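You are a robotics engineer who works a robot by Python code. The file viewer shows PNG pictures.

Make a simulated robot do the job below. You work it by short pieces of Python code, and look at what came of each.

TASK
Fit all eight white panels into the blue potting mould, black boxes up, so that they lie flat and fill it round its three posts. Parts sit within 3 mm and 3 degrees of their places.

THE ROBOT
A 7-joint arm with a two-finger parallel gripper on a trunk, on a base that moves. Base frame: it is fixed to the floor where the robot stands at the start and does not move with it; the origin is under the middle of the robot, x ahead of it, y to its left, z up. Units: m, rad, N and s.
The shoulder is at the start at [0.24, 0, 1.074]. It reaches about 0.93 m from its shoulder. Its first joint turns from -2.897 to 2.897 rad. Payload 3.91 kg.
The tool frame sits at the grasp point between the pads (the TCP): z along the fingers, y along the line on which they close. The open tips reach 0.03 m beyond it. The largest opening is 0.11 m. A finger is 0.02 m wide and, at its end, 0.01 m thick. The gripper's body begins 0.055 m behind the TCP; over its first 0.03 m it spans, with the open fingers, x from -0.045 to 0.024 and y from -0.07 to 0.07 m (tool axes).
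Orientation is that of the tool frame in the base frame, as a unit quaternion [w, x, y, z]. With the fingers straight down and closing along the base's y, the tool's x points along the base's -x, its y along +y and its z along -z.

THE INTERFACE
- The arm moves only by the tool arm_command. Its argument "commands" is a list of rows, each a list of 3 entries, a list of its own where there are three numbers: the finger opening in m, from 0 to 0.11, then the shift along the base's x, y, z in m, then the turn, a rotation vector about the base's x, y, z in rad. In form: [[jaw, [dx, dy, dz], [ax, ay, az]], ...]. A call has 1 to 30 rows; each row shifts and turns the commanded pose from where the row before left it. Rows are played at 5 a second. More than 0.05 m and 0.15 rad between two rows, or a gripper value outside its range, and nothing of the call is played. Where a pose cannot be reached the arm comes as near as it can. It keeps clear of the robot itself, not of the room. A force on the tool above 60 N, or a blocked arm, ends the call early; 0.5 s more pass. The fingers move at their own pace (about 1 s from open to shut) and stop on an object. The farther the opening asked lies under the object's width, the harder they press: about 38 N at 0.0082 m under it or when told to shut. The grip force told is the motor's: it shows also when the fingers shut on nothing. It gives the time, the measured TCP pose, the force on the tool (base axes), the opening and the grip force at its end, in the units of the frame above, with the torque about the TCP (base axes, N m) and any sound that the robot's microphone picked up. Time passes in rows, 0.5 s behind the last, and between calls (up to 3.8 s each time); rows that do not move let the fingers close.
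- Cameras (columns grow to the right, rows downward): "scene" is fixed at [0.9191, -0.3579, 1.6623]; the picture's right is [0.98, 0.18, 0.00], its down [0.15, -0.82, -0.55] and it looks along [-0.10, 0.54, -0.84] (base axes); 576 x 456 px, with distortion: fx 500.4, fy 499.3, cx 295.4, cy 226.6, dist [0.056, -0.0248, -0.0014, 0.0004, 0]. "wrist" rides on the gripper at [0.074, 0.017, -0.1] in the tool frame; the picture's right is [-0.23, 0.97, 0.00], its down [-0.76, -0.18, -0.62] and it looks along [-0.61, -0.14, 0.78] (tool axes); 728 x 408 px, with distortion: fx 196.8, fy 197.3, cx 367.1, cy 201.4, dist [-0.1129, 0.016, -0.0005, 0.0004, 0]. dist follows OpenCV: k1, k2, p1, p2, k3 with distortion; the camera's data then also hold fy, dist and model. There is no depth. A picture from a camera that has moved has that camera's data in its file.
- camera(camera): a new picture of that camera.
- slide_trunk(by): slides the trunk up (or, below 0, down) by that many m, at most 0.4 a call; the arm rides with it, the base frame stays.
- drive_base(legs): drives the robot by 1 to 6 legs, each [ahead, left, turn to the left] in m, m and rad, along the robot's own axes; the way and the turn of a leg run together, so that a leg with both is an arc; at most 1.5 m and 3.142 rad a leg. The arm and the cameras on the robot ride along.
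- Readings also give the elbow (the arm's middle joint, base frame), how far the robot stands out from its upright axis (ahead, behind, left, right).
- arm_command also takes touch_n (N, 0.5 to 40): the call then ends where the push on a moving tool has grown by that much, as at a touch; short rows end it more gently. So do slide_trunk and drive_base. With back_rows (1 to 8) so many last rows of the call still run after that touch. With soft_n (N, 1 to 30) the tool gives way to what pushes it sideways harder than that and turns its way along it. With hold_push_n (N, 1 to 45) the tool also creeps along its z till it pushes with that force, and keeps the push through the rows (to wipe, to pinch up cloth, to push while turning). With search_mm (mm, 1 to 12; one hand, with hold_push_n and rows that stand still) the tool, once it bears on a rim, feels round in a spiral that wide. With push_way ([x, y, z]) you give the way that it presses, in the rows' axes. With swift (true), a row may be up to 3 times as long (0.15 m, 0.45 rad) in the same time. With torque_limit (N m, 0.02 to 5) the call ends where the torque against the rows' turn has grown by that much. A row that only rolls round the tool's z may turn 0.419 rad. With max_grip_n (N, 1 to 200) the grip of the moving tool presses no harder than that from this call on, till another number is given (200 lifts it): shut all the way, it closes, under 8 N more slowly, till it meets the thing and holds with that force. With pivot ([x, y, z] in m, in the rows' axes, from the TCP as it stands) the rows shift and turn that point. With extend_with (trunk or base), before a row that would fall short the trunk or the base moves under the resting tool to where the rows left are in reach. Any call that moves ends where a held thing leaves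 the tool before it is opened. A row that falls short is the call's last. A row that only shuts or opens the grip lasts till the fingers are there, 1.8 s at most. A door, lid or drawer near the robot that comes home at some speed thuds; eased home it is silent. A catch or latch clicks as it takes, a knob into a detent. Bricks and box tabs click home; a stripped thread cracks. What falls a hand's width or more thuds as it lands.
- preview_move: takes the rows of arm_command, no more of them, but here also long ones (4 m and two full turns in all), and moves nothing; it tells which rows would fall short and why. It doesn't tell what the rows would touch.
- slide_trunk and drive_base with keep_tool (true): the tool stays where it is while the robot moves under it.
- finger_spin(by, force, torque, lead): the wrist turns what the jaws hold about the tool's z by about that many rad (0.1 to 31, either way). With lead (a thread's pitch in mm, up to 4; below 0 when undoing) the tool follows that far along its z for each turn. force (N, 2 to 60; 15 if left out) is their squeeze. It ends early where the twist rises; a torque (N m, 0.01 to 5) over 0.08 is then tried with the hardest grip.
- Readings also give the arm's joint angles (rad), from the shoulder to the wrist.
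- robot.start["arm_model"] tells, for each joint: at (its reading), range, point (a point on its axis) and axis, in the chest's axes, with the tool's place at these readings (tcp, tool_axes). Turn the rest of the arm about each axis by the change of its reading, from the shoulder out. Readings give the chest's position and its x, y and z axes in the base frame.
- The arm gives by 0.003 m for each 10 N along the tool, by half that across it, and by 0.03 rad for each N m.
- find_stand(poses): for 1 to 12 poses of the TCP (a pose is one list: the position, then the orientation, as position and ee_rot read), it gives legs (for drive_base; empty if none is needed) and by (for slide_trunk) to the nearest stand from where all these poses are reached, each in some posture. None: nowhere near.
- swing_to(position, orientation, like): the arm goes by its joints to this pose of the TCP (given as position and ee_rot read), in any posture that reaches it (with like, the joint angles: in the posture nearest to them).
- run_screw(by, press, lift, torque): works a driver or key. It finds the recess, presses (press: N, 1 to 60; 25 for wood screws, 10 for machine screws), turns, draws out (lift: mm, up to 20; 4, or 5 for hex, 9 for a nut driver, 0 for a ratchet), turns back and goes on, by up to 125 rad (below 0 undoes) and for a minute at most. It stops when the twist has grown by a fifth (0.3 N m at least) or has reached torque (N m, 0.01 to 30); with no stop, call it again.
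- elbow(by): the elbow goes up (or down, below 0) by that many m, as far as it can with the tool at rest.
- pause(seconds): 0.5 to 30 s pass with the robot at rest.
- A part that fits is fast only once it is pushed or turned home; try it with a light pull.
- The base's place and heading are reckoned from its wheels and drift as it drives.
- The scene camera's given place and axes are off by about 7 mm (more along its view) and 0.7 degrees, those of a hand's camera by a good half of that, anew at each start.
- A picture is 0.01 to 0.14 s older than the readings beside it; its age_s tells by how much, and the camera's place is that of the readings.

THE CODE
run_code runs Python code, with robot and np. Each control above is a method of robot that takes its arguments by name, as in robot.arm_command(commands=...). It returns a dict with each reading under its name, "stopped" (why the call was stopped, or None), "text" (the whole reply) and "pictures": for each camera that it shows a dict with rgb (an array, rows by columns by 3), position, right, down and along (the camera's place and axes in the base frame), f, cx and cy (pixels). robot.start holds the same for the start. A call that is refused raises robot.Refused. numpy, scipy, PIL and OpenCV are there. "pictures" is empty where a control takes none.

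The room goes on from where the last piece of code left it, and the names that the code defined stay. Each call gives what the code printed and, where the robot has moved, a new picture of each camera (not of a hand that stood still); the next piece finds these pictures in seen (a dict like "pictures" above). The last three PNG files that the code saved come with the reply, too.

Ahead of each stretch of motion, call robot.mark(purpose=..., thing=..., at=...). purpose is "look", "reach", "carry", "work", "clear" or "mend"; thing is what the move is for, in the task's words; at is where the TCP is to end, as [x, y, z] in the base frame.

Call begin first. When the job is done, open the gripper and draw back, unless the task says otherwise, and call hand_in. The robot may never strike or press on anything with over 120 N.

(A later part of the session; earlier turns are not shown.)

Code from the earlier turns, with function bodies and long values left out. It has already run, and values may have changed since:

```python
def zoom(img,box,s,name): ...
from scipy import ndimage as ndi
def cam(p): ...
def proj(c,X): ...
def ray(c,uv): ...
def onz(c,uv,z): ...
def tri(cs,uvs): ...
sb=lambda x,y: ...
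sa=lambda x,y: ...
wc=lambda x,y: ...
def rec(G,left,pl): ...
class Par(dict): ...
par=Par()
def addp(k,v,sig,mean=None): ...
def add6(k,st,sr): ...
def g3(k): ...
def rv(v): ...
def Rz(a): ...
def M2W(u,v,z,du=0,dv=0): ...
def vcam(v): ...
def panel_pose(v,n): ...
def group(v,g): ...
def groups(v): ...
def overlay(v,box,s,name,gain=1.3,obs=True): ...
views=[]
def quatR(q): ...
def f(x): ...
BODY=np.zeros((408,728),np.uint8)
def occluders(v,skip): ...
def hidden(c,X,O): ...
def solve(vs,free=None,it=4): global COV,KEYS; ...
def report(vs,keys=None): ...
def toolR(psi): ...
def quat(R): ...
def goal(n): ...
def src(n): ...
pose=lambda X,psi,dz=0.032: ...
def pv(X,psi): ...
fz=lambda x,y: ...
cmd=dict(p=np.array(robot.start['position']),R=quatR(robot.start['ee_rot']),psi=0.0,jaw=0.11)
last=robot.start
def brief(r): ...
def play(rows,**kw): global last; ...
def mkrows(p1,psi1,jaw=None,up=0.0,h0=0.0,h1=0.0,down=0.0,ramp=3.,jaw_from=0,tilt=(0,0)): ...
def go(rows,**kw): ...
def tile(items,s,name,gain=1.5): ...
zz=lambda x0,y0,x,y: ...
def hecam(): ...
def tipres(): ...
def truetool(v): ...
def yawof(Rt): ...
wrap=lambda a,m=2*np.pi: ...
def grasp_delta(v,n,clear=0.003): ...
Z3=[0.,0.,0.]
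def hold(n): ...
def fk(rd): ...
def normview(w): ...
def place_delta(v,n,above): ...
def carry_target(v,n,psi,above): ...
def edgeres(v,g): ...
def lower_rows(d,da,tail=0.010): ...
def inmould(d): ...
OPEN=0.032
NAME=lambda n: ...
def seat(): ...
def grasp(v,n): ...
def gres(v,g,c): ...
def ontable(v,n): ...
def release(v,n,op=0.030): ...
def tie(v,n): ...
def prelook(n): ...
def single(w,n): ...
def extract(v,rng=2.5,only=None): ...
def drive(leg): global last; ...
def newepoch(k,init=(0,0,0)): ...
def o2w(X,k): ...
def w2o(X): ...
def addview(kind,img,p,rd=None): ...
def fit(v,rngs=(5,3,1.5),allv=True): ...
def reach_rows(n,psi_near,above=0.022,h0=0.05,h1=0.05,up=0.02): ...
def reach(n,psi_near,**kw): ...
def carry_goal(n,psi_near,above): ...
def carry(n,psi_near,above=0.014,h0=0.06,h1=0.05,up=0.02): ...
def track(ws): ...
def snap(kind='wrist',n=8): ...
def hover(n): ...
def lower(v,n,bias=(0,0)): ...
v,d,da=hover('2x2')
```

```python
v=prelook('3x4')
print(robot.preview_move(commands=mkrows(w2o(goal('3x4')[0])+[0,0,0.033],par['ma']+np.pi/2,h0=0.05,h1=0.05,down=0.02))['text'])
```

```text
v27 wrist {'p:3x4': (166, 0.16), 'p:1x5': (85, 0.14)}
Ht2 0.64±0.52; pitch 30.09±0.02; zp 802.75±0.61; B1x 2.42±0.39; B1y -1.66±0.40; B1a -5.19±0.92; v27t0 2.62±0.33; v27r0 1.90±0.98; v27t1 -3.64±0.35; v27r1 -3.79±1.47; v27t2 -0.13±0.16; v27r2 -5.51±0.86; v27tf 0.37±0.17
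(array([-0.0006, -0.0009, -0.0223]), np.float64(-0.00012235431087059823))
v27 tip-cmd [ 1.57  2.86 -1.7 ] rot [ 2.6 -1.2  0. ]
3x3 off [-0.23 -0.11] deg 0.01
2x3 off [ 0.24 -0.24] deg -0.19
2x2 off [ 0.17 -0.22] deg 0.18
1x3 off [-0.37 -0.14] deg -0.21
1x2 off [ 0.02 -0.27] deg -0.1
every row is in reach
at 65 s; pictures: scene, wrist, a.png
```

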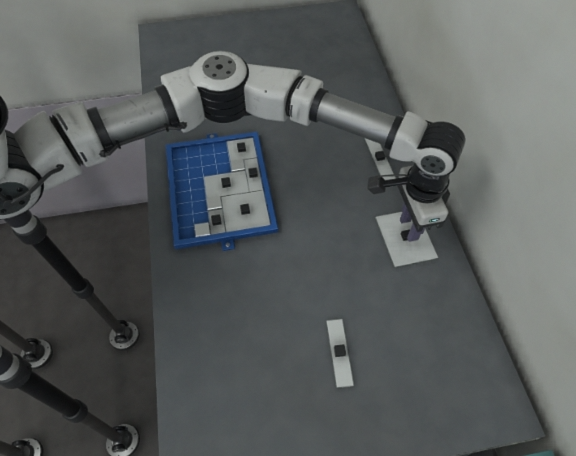

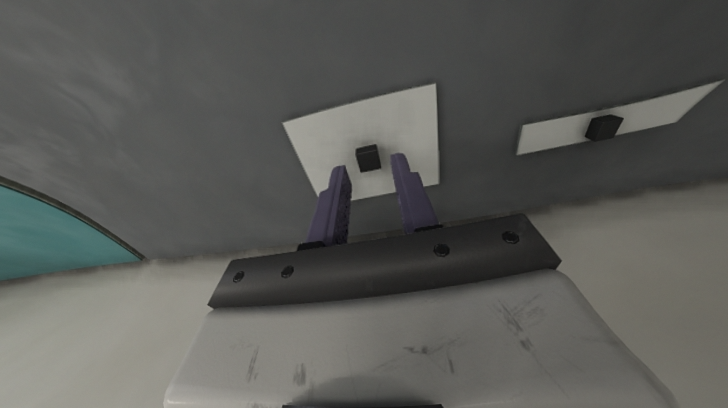

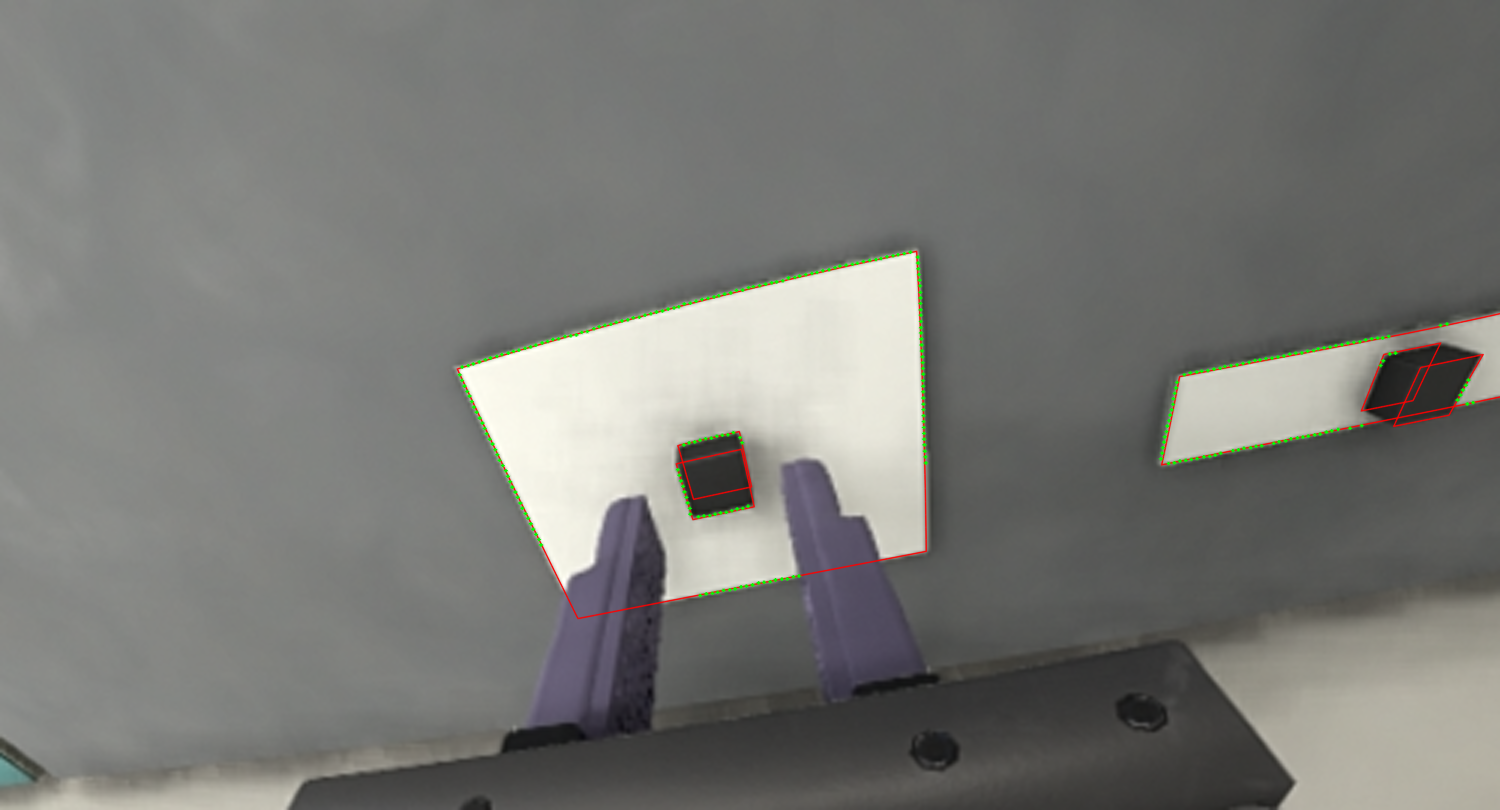

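```python
w=grasp(v,'3x4'); OFF=np.array([0.0005,0.0022,-0.0018]); r=carry('3x4',par['ma']+np.pi/2,h0=0.06,h1=0.05)
```

```text
t 67.7 pos [1.031, 0.1976, 0.8346] cmd [1.0294 0.1951 0.837 ] psi 23.44 roterr [0.0011 0.0043 0.0017] F [-0.3, -0.5, -0.6] T [-0.01, -0.01, 0.05] gap 0.0175 grip 16.7 q [-0.438, 1.564, 1.66, 1.051, 1.534, 1.492, 2.477] chest [0.3037, -0.013, 1.0733] STOP None
{'mean force': [0.09, 0.11, -0.02], "joints allow a turn about the tool's z of": [0.524, -5.411]}
v28 wrist {'p:3x4': (191, 0.23), 'p:1x5': (90, 0.14)}
3x4@hx -0.41±0.21; 3x4@hy 0.10±0.11; 3x4@hz 31.41±0.58; 3x4@ha -0.07±1.17; 3x4@hrx 2.21±1.61; 3x4@hry 1.37±1.59
t 71.1 pos [0.5805, 0.3078, 0.856] cmd [0.5795 0.3058 0.858 ] psi 111.54 roterr [-0.0022  0.0039 -0.0016] F [-0.2, -0.1, -1.0] T [0.01, -0.02, -0.01] gap 0.0175 grip 17.3 q [-1.815, 1.663, 1.651, 2.354, 1.559, 1.454, 1.014] chest [0.3037, -0.013, 1.0735] STOP None
{"joints allow a turn about the tool's z of": [1.92, -4.014]}
at 71 s; pictures: scene, wrist
```

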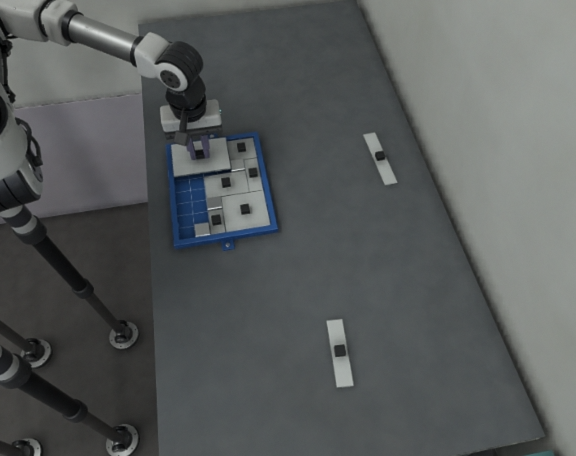

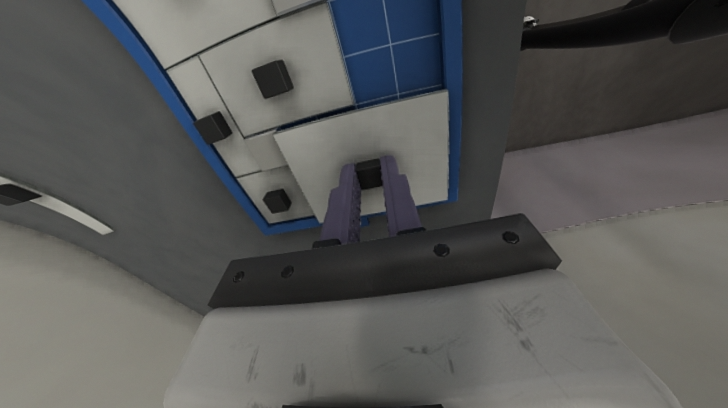

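```python
v,d,da=hover('3x4'); print(edgeres(v,'p:3x4'),edgeres(w,'p:3x4'))
```

```text
v29 wrist {'grid': (142, 0.1), 'rimo': (234, 0.14), 'rimi': (117, 0.19), 'p:3x4': (193, 0.28), 'p:3x3': (67, 1.02), 'p:2x3': (162, 0.66), 'p:1x5': (7, 0.18), 'p:2x2': (46, 0.27), 'p:1x3': (104, 0.37)}
pitch 30.09±0.02; gap 2.35±0.05; th 3.24±0.07; wi -0.07±0.03; 3x4@hx -0.46±0.19; 3x4@hy 0.23±0.11; 3x4@hz 31.39±0.58; 3x4@ha -0.03±1.01; 3x4@hrx 2.42±1.51; 3x4@hry 3.55±1.31; v29t0 2.91±0.24; v29r0 -0.41±0.97; v29t1 -0.90±0.22; v29r1 0.02±0.79; v29t2 -0.67±0.16; v29r2 -4.42±0.61; v29tf -0.28±0.19
delta [ -0.16  -0.03 -13.12] 0.00024987584807867336 [0.0013 0.0065 1.    ]
v28 tip-cmd [ 1.34  2.45 -2.8 ] rot [ 3.5 -1.4  0.4]
v29 tip-cmd [ 0.75  2.29 -2.65] rot [-4.   4.8 -0.4]
3x3 off [-0.22 -0.1 ] deg -0.02
2x3 off [ 0.24 -0.25] deg -0.18
2x2 off [ 0.38 -0.37] deg 0.15
1x3 off [-0.32 -0.16] deg -0.31
1x2 off [ 0.03 -0.26] deg -0.1
{0: (41, 0.09, False), 1: (8, 0.14, False), 2: (54, -0.32, False), 3: (90, 0.09, True)} {0: (40, -0.15, False), 1: (7, 0.14, False), 2: (54, 0.08, False), 3: (90, 0.0, True)}
at 71 s; pictures: a.png
```

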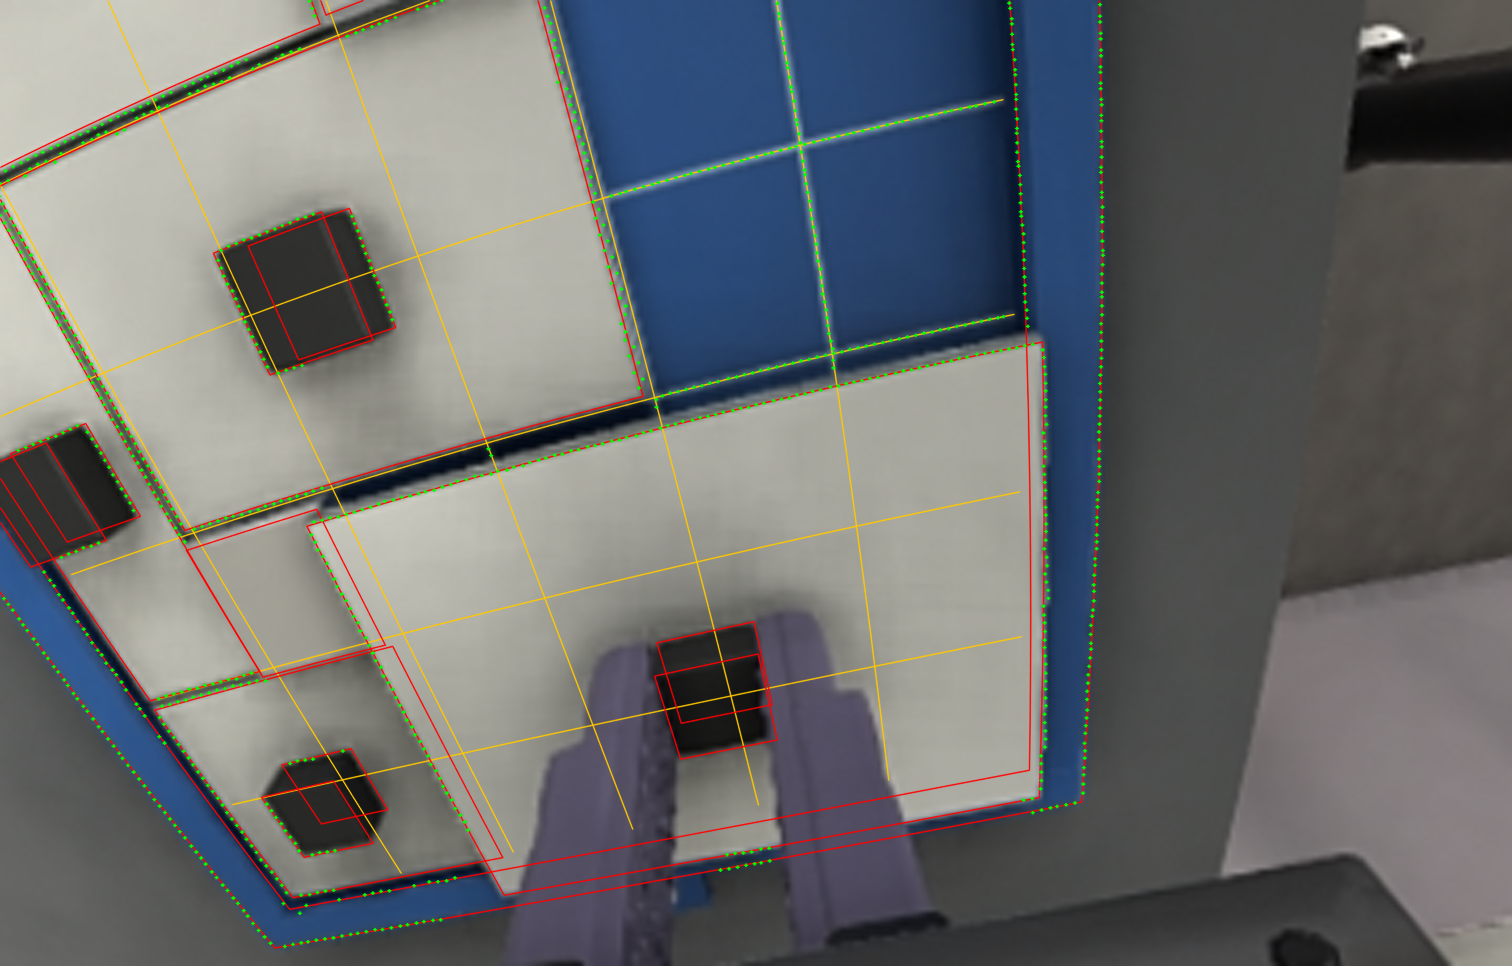

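```python
r=lower(v,'3x4',(0.0004,-0.0004))
```

```text
[  0.24  -0.43 -12.92] 0.00024987584807867336
t 73.1 pos [0.5796, 0.3085, 0.8432] cmd [0.5799 0.3054 0.8451] psi 111.55 roterr [-0.0038  0.005  -0.0019] F [0.1, 0.4, 0.8] T [-0.04, 0.04, 0.02] gap 0.0175 grip 17.2 q [-1.808, 1.651, 1.684, 2.351, 1.588, 1.44, 1.011] chest [0.3036, -0.013, 1.0735] STOP None
{'mean force': [-0.45, -0.07, -0.28], "joints allow a turn about the tool's z of": [1.92, -4.014]}
at 73 s; pictures: scene, wrist
```

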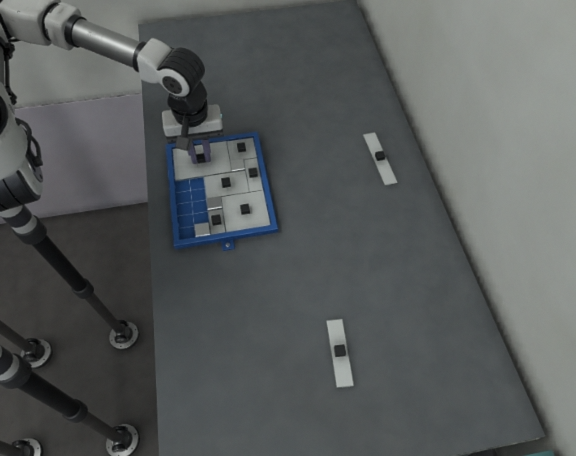

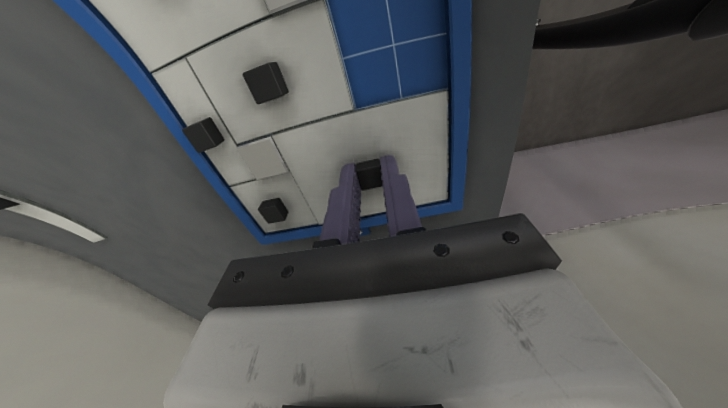

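```python
v,d,da=hover('3x4')
print(robot.preview_move(commands=reach_rows('1x5',np.radians(24),above=0))['text'])
for ps in(0,np.pi): print(robot.preview_move(commands=mkrows(w2o(goal('1x5')[0])+[0,0,0.033],par['ma']+ps,h0=0.05,h1=0.05,down=0.02))['text'])
```

```text
v30 wrist {'grid': (99, 0.07), 'rimo': (240, 0.14), 'rimi': (169, 0.18), 'p:3x4': (134, 0.43), 'p:3x3': (17, 0.85), 'p:2x3': (200, 0.59), 'p:2x2': (56, 0.3), 'p:1x3': (114, 0.26)}
pitch 30.09±0.02; gap 2.35±0.05; th 3.27±0.06; wi -0.08±0.03; 3x4@hx -0.37±0.19; 3x4@hy 0.22±0.11; 3x4@hz 31.20±0.57; 3x4@ha 0.14±0.99; 3x4@hrx 3.49±1.48; 3x4@hry 4.15±1.24; v30t0 3.39±0.24; v30r0 -0.88±0.98; v30t1 -2.05±0.22; v30r1 1.19±0.93; v30t2 0.14±0.16; v30r2 -3.73±0.68; v30tf -0.01±0.23
delta [-0.5   0.64 -0.96] -4.27647376366469e-05 [0.0019 0.008  1.    ]
v29 tip-cmd [ 0.61  2.55 -2.64] rot [-4.   4.8 -0.7]
v30 tip-cmd [ 0.76  2.39 -1.98] rot [-5.4  6.7 -1. ]
3x3 off [-0.22 -0.06] deg -0.07
2x3 off [ 0.24 -0.25] deg -0.17
2x2 off [ 0.42 -0.35] deg 0.12
1x3 off [-0.29 -0.13] deg -0.4
1x2 off [ 0.04 -0.25] deg -0.1
every row is in reach
would fall short: row 10, 11, 12, 13 (row 10: joint 4 at its end (1 is at the shoulder); short by 0.006 m and 0.052 rad; the last pose is in reach with the trunk moved by -0.15 m; with extend_with the robot looks for a place from which the rows are in reach)
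would fall short: row 10, 11, 12, 13 (row 10: joint 4 at its end (1 is at the shoulder); short by 0.006 m and 0.052 rad; the last pose is in reach with the trunk moved by -0.15 m; with extend_with the robot looks for a place from which the rows are in reach)
at 73 s; pictures: scene, wrist, a.png
```

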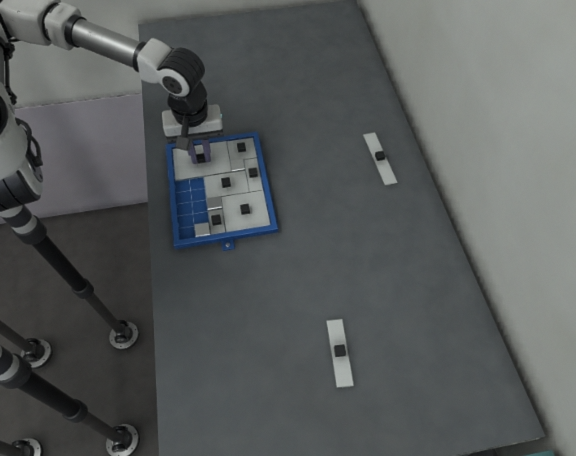

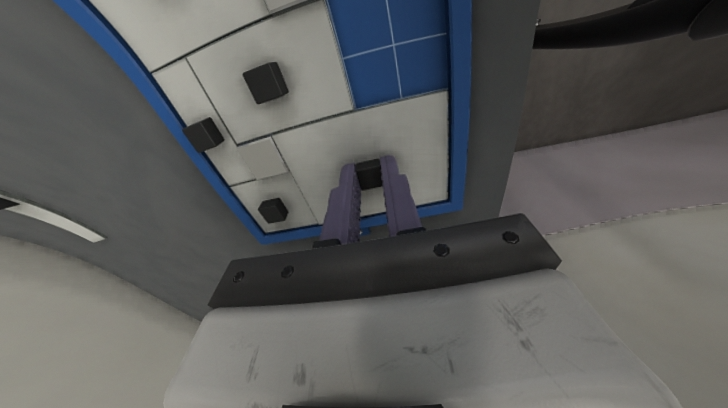

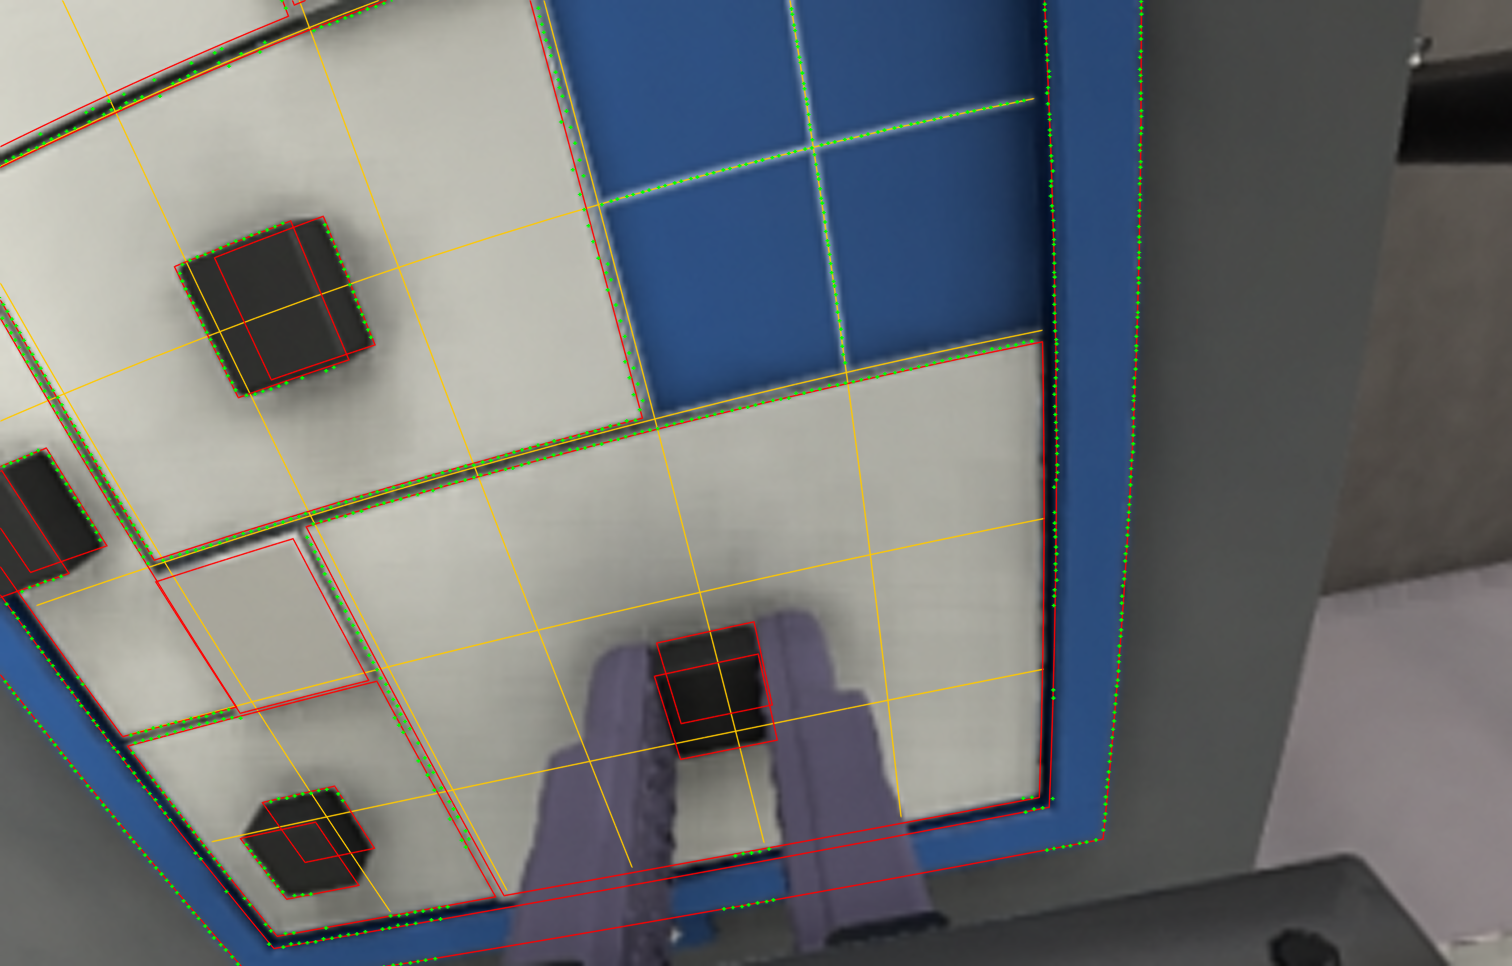

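```python
dd=Rz(par['ma'])@[-0.0003,0.0005,0]
r=play([[0.,[float(dd[0]),float(dd[1]),-0.0007],Z3],[0.,Z3,Z3],[0.,Z3,Z3]],touch_n=6)
v,d,da=hover('3x4'); assert d[2]>-0.0012 and np.hypot(d[0],d[1])<0.001
release(v,'3x4',OPEN); OFF=np.array([0.0013,0.0025,-0.002]); r=reach('1x5',np.radians(24),h0=0.04,h1=0.04)
```

```text
t 73.9 pos [0.5802, 0.308, 0.8422] cmd [0.5794 0.3058 0.8444] psi 111.55 roterr [-0.0038  0.005  -0.0019] F [0.2, -0.2, 1.2] T [-0.03, 0.1, 0.0] gap 0.0175 grip 17.4 q [-1.806, 1.649, 1.686, 2.351, 1.59, 1.44, 1.011] chest [0.3037, -0.013, 1.0735] STOP None
{'mean force': [0.15, 0.46, 0.73], "joints allow a turn about the tool's z of": [1.92, -4.014]}
v31 wrist {'grid': (99, 0.07), 'rimo': (240, 0.13), 'rimi': (175, 0.16), 'p:3x4': (131, 0.32), 'p:3x3': (21, 0.98), 'p:2x3': (196, 0.59), 'p:2x2': (72, 0.29), 'p:1x3': (113, 0.31)}
pitch 30.09±0.02; gap 2.36±0.05; th 3.29±0.06; wi -0.08±0.03; 3x4@hx -0.34±0.18; 3x4@hy 0.20±0.11; 3x4@hz 31.12±0.57; 3x4@ha 0.47±0.98; 3x4@hrx 3.36±1.48; 3x4@hry 5.12±1.22; v31t0 3.23±0.24; v31r0 -0.56±0.96; v31t1 -0.85±0.22; v31r1 0.28±0.92; v31t2 0.04±0.15; v31r2 -3.88±0.67; v31tf 0.02±0.22
delta [-0.5   0.64 -0.32] -0.0007256513205939896 [0.0018 0.0089 1.    ]
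v30 tip-cmd [ 0.71  2.34 -1.97] rot [-5.4  6.7 -1. ]
v31 tip-cmd [ 1.14  2.   -1.98] rot [-5.4  6.8 -0.6]
3x3 off [-0.22 -0.03] deg -0.08
2x3 off [ 0.24 -0.24] deg -0.16
2x2 off [ 0.43 -0.37] deg 0.09
1x3 off [-0.27 -0.11] deg -0.47
1x2 off [ 0.05 -0.25] deg -0.09
t 74.7 pos [0.58, 0.3079, 0.8422] cmd [0.5794 0.3058 0.8444] psi 111.55 roterr [-0.0039 -0.0022  0.0009] F [0.3, 0.4, 0.2] T [-0.03, -0.03, 0.0] gap 0.0323 grip 0.1 q [-1.813, 1.648, 1.686, 2.354, 1.593, 1.435, 1.012] chest [0.3037, -0.013, 1.0735] STOP None
{'mean force': [0.11, -0.07, 0.76], "joints allow a turn about the tool's z of": [1.92, -4.014]}
t 78.2 pos [0.9616, 0.3925, 0.8567] cmd [0.9596 0.3902 0.8593] psi 24.33 roterr [-0.0004  0.002   0.0027] F [-0.5, -1.5, 0.3] T [0.02, -0.03, -0.01] gap 0.0323 grip 0.1 q [-0.688, 1.581, 1.635, 0.925, 1.524, 1.531, 2.831] chest [0.302, -0.0117, 1.0749] STOP None
{"joints allow a turn about the tool's z of": [0.175, -5.76]}
at 78 s; pictures: scene, wrist, a.png
```

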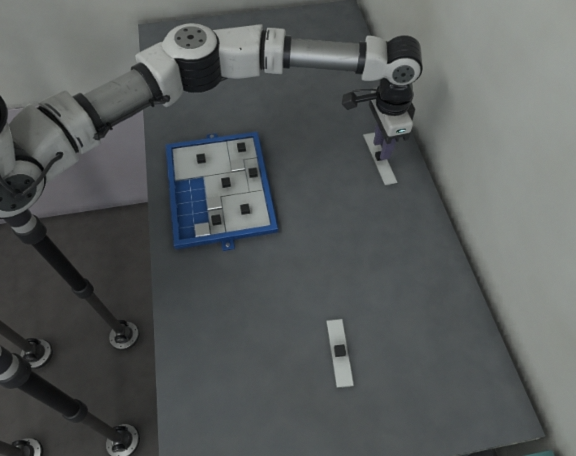

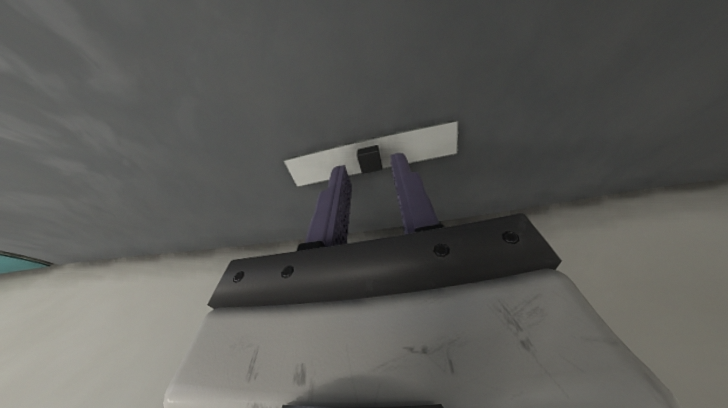

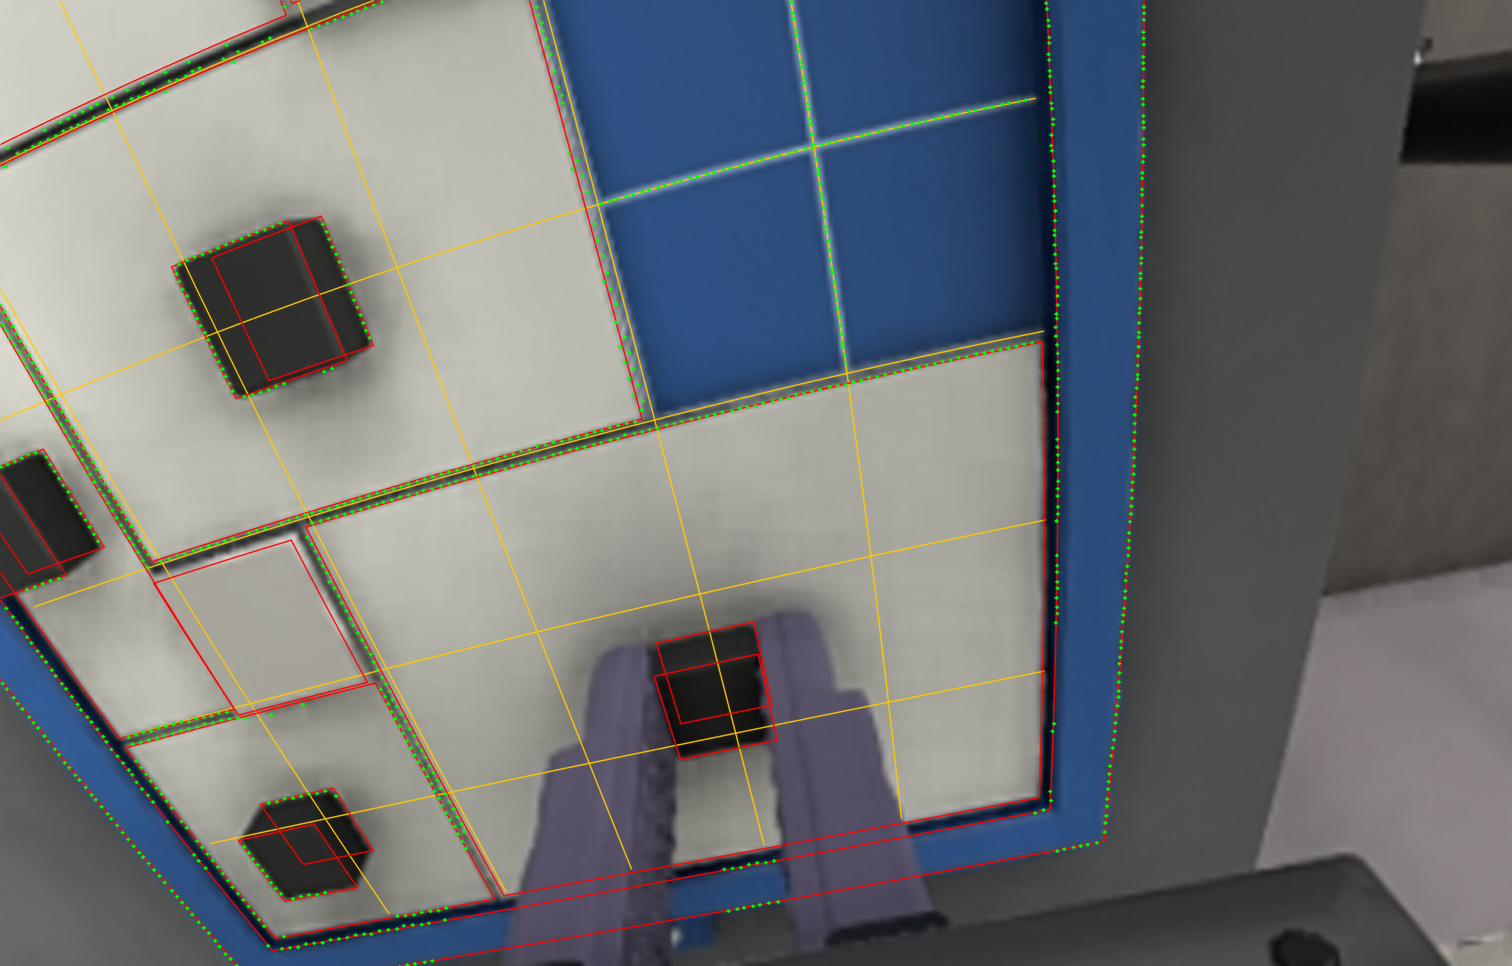

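```python
v=prelook('1x5'); d,da=grasp_delta(v,'1x5',0.0025); assert np.hypot(d[0],d[1])<0.004 and -0.025<d[2]<-0.019
w=grasp(v,'1x5'); overlay(w,(260,110,490,220),6,'b.png',gain=1.1)
robot.mark(purpose='carry',thing=NAME('1x5')+' into the blue potting mould',at=list(map(float,w2o(goal('1x5')[0])+[0,0,0.032])))
play([[0.,[x*0.93,x*0.36,z],Z3] for x,z in((0,0.008),(-0.002,0.018),(-0.008,0.018),(-0.012,0.008))])
def drive(leg):
    global last
    A0=np.array(last['chest axes']); last=robot.drive_base(legs=[leg]); A1=np.array(last['chest axes'])
    cmd['psi']+=np.arctan2(A1[0,1],A1[0,0])-np.arctan2(A0[0,1],A0[0,0]); cmd['p']=np.array(last['position'])-OFF; brief(last)
drive([-0.09,0,0]); newepoch('B2',[par['B1x'],par['B1y'],par['B1a']])
```

```text
v32 wrist {'p:1x5': (131, 0.17)}
Ht2 0.57±0.49; pitch 30.09±0.02; zp 802.86±0.59; B1x 2.64±0.30; B1y -1.70±0.30; B1a -4.87±0.74; v32t0 3.45±0.34; v32r0 0.91±1.64; v32t1 -3.03±0.36; v32r1 0.24±1.89; v32t2 -0.49±0.17; v32r2 -6.02±1.35; v32tf 0.16±0.25
(array([-0.0005, -0.    , -0.0215]), np.float64(-0.0019051573728497972))
v32 tip-cmd [ 1.81  2.54 -2.48] rot [0.1 3.9 2.3]
3x4 off [ 0.49 -0.63] deg 0.04
3x3 off [-0.22 -0.03] deg -0.09
2x3 off [ 0.24 -0.24] deg -0.16
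2x2 off [ 0.43 -0.37] deg 0.09
1x3 off [-0.27 -0.11] deg -0.47
1x2 off [ 0.05 -0.24] deg -0.09
t 80.7 pos [0.9603, 0.3915, 0.834] cmd [0.959  0.3902 0.8378] psi 24.22 roterr [-0.0008  0.0039  0.0066] F [-0.3, 0.2, -0.4] T [-0.02, -0.01, -0.01] gap 0.017 grip 18.3 q [-0.688, 1.553, 1.649, 0.925, 1.538, 1.499, 2.829] chest [0.3021, -0.0117, 1.0748] STOP None
{'mean force': [0.27, -0.12, -0.44], "joints allow a turn about the tool's z of": [0.175, -5.76]}
v33 wrist {'p:1x5': (123, 0.15)}
1x5@hx -0.02±0.20; 1x5@hy -0.04±0.12; 1x5@hz 31.76±0.57; 1x5@ha -2.62±1.25; 1x5@hrx -0.04±1.58; 1x5@hry -3.48±2.14
t 82.0 pos [0.9391, 0.3844, 0.8878] cmd [0.9386 0.3823 0.8898] psi 24.22 roterr [-0.0004  0.002   0.0066] F [0.5, -0.2, -0.1] T [0.01, 0.01, 0.0] gap 0.017 grip 18.6 q [-0.777, 1.628, 1.613, 1.084, 1.499, 1.562, 2.759] chest [0.3022, -0.0117, 1.0748] STOP None
{"joints allow a turn about the tool's z of": [0.175, -5.76]}
t 83.5 pos [0.8535, 0.3539, 0.8874] cmd [0.8522 0.3514 0.8894] psi 24.28 roterr [-0.0008  0.0039  0.0056] F [-1.0, -0.1, -0.6] T [-0.03, 0.0, 0.05] gap 0.017 grip 18.5 q [-0.775, 1.628, 1.613, 1.082, 1.499, 1.562, 2.759] chest [0.2188, -0.0437, 1.0751] STOP None
at 84 s; pictures: scene, wrist, a.png, b.png
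```

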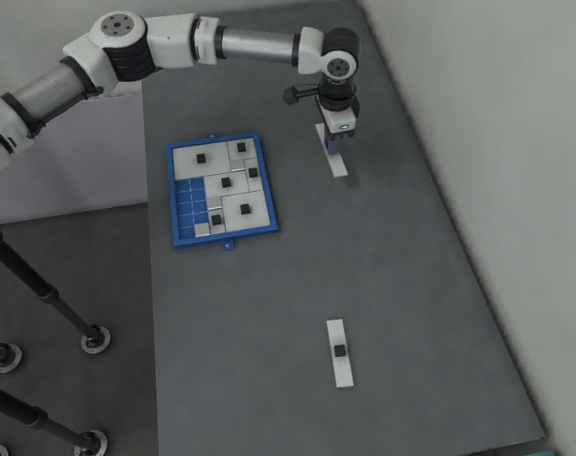

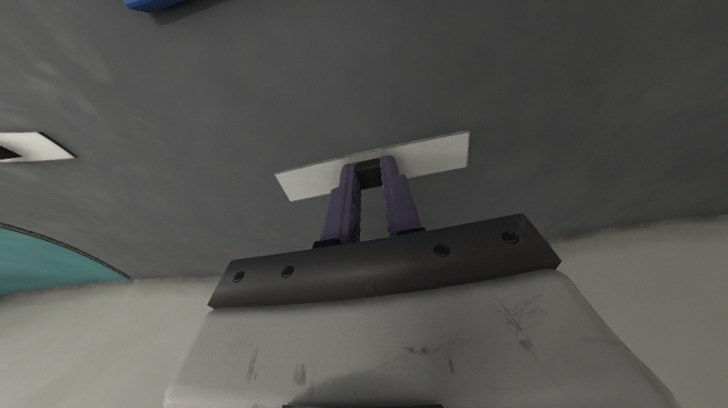

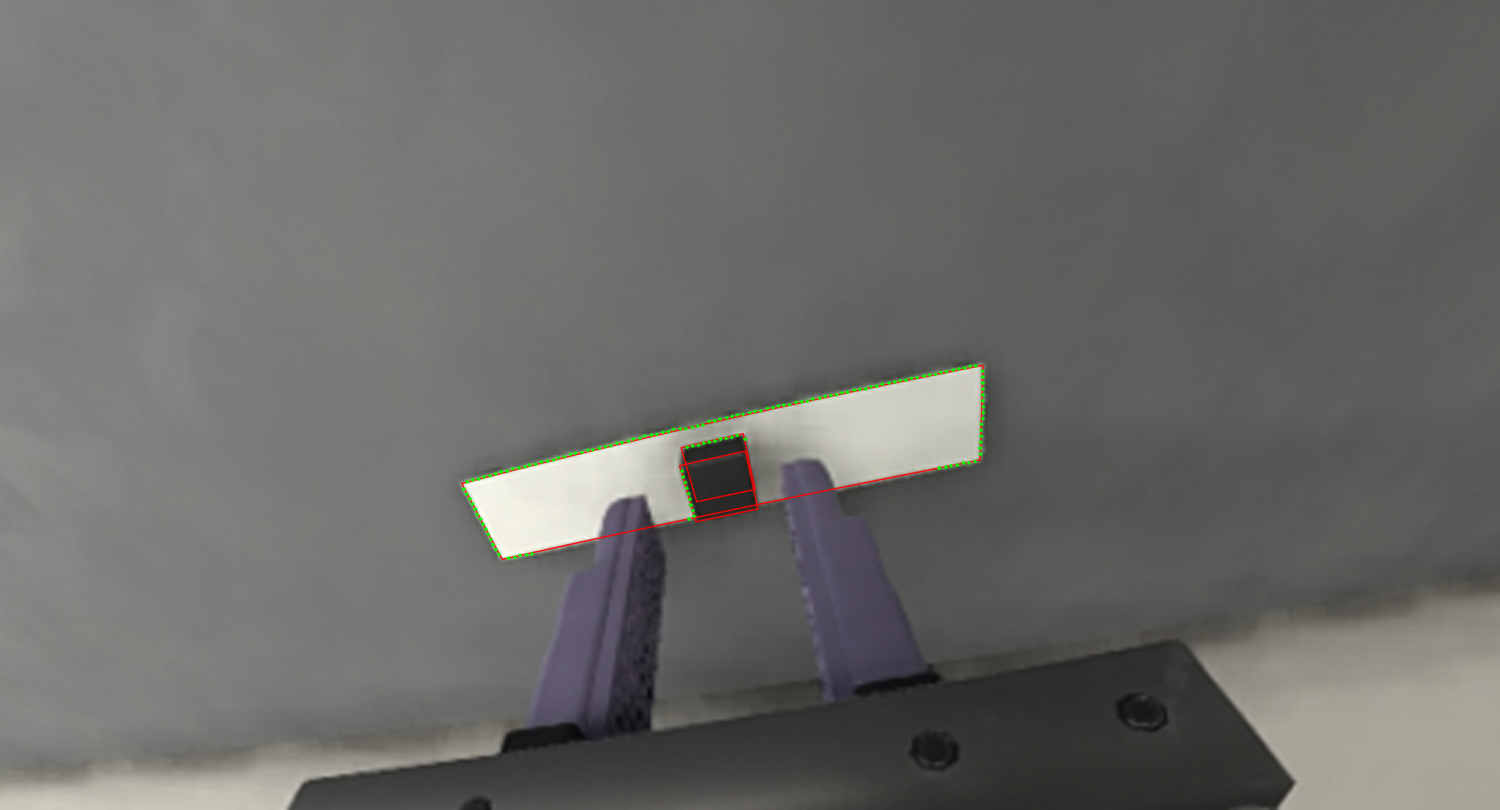

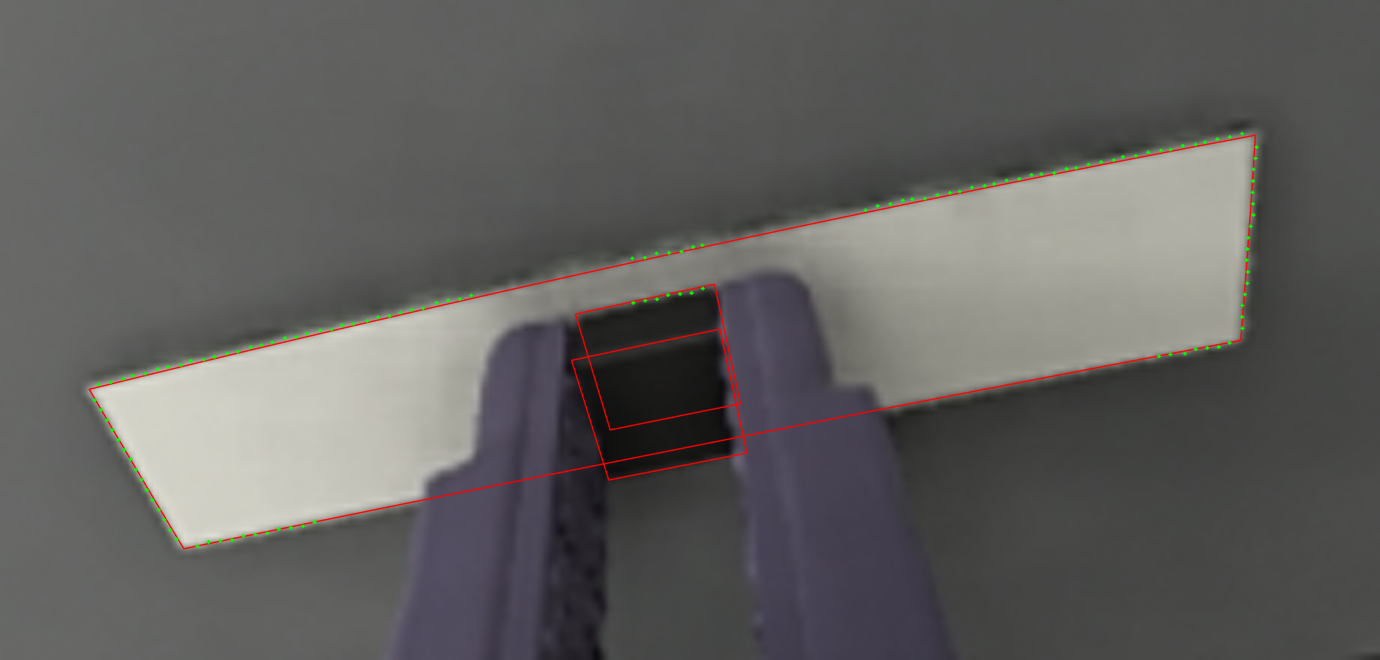

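```python
OFF=np.array([0.0006,0.0022,-0.002]); r=carry('1x5',par['ma'],h0=0.0,h1=0.03,up=0)
```

```text
t 86.1 pos [0.5835, 0.18, 0.8582] cmd [0.581  0.1777 0.8587] psi 21.66 roterr [-0.0051  0.0051  0.0105] F [0.8, -0.8, -1.0] T [0.0, 0.05, -0.01] gap 0.017 grip 18.9 q [-1.442, 1.637, 1.637, 2.382, 1.566, 1.478, 2.169] chest [0.2183, -0.0439, 1.0756] STOP None
{"joints allow a turn about the tool's z of": [0.698, -5.061]}
at 86 s; pictures: scene, wrist
```

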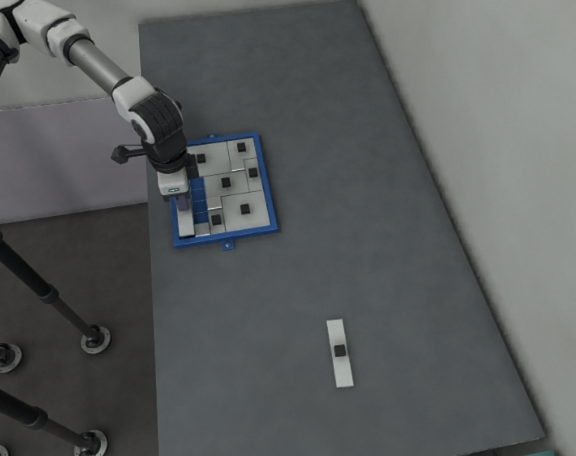

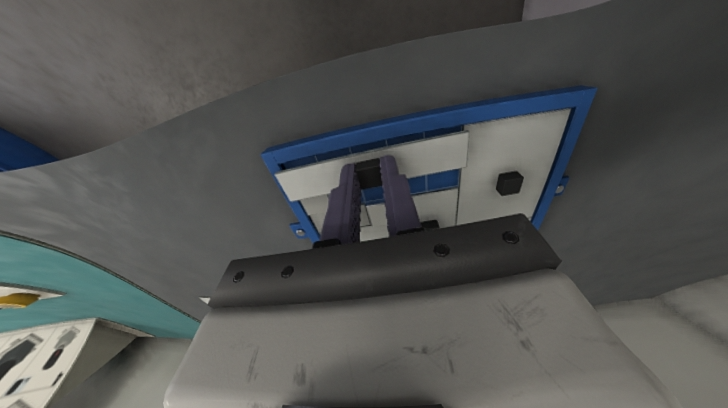

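```python
v,d,da=hover('1x5'); print(edgeres(v,'p:1x5'),[par['B2'+k] for k in 'xya'])
```

```text
v34 wrist {'grid': (4, 0.07), 'posts': (8, 0.1), 'rimo': (98, 0.15), 'rimi': (53, 0.13), 'p:3x4': (82, 0.47), 'p:2x3': (23, 0.51), 'p:1x5': (155, 0.28), 'p:1x4': (8, 0.09)}
pitch 30.09±0.02; gap 2.36±0.05; th 3.29±0.06; wi -0.09±0.03; 1x5@hx -0.19±0.19; 1x5@hy -0.21±0.12; 1x5@hz 32.07±0.56; 1x5@ha -3.59±1.17; 1x5@hrx 1.62±1.53; 1x5@hry -3.69±2.08; v34t0 1.30±0.37; v34r0 -0.42±1.07; v34t1 -2.01±0.25; v34r1 0.33±1.11; v34t2 0.27±0.16; v34r2 -5.93±1.17; v34tf 0.01±0.19
delta [ -0.24   1.24 -15.35] -0.009111700140409074 [0.001  0.0057 1.    ]
v33 tip-cmd [ 2.49  3.24 -2.96] rot [-0.3  3.9  8.6]
v34 tip-cmd [ 2.09  2.11 -0.34] rot [-5.6  5.1 11.2]
3x4 off [ 0.49 -0.62] deg -0.0
3x3 off [-0.23 -0.02] deg -0.09
2x3 off [ 0.24 -0.24] deg -0.16
2x2 off [ 0.43 -0.38] deg 0.07
1x3 off [-0.27 -0.12] deg -0.47
1x2 off [ 0.04 -0.25] deg -0.12
{0: (15, -0.08, False), 1: (28, 0.1, False), 2: (17, 0.57, False), 3: (95, 0.01, True)} [np.float64(0.0017156077390885751), np.float64(-0.0026984003966081696), np.float64(-0.005926925140799491)]
at 86 s; pictures: a.png
```

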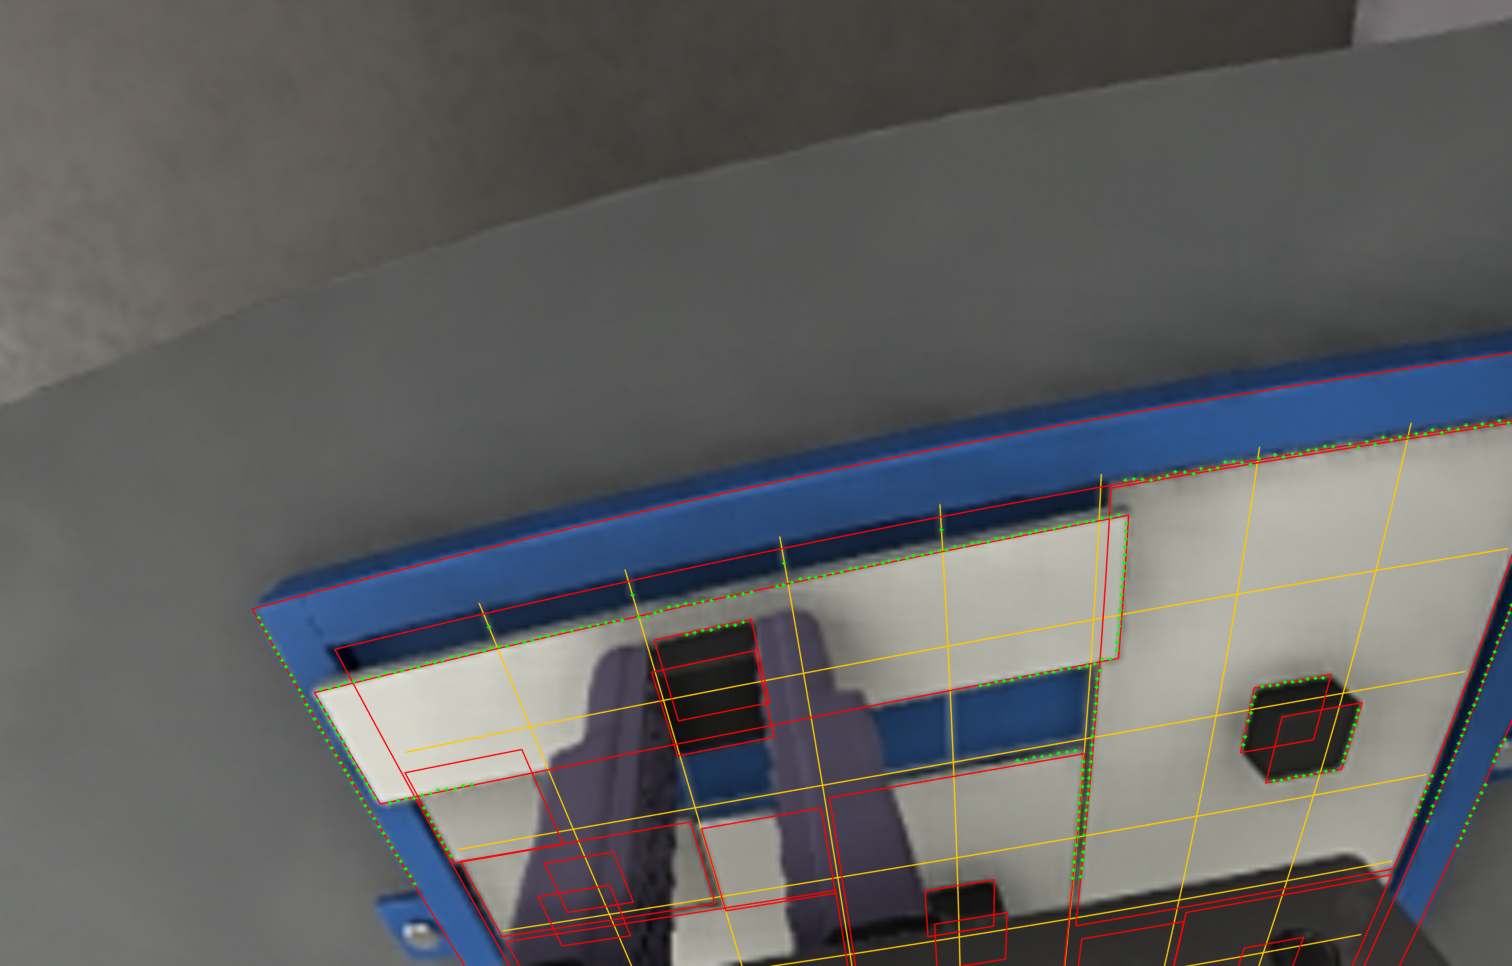

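```python
def nearrim(v,rng=1.5):
    c=vcam(v); out=[]; ts=np.arange(-rng-2.5,rng+2.501,0.125); O=occluders(v,'rimi')
    for k,(A,B) in enumerate(group(v,'rimi')):
        d=(B-A)/np.linalg.norm(B-A); no=np.cross(d,[0,0,1.])
        if no@(c['t']-A)<=0: continue
        for s in np.linspace(0.02,0.98,130):
            X=(A+s*(B-A))[None]; q=proj(c,X)[0]; tg=proj(c,X+d*1e-4)[0]-q; tg/=np.linalg.norm(tg); nn=np.array([-tg[1],tg[0]]); nn*=np.sign((proj(c,X+no*1e-4)[0]-q)@nn)
            if not(100<q[0]<620 and 6<q[1]<400) or BODY[int(q[1]),int(q[0])] or hidden(c,X,O)[0]: continue
            pts=q+ts[:,None]*nn; pr=np.stack([ndi.map_coordinates(cf,[pts[:,1],pts[:,0]],order=3,prefilter=False) for cf in v['coef']],1)
            sc=ndi.gaussian_filter1d(pr@[.3,.59,.11],3,order=1)*8; i=np.argmax(np.where(np.abs(ts)<=rng,sc,-1e9))
            if sc[i]>5 and sc[i]>=max(sc[i-1],sc[i+1]) and pr[i-18:i+18,0].max()<75: out.append((k,s,*(q+ts[i]*nn),*nn))
    if out and 'rimi' in v['obs']:
        a=np.array(out); o=v['obs']['rimi']
        for key,x in dict(k=a[:,0].astype(int),s=a[:,1],uv=a[:,2:4],n=a[:,4:6],facing=np.ones(len(a),bool),w=np.full(len(a),np.sqrt(1/(1+len(a)/12))/0.25)).items(): o[key]=np.concatenate([o[key],x])
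_extract3=extract
def extract(v,rng=2.5,only=None):
    _extract3(v,rng,only)
    if only is None and v['kind']=='wrist': nearrim(v,rng)
extract(v,1.5); print(edgeres(v,'rimi')); solve(views,it=2); print(edgeres(v,'rimi'))
d,da,_=place_delta(v,'1x5',0.0085); d=d+Rz(par['ma'])@[0.0004,0.0003,0]; print(inmould(d),da)
r=play([[0.,[float(d[0]*f),float(d[1]*f),float(d[2]*g)],[0,0,float(da*f)]] for f,g in((.7,.45),(.3,.55))])
```

```text
{2: (53, 0.09, False), 3: (55, -1.3, True)}
{2: (53, 0.11, False), 3: (55, -0.12, True)}
[-0.73  1.5  -6.91] -0.00994869584988134
t 86.7 pos [0.5818, 0.1816, 0.8492] cmd [0.5798 0.1789 0.8518] psi 21.09 roterr [-0.007   0.0048  0.0122] F [-0.3, -0.2, -0.1] T [0.0, 0.0, -0.01] gap 0.017 grip 19.0 q [-1.445, 1.628, 1.66, 2.381, 1.587, 1.468, 2.183] chest [0.2183, -0.0439, 1.0756] STOP None
{"joints allow a turn about the tool's z of": [0.698, -5.236]}
at 87 s; pictures: scene, wrist
```

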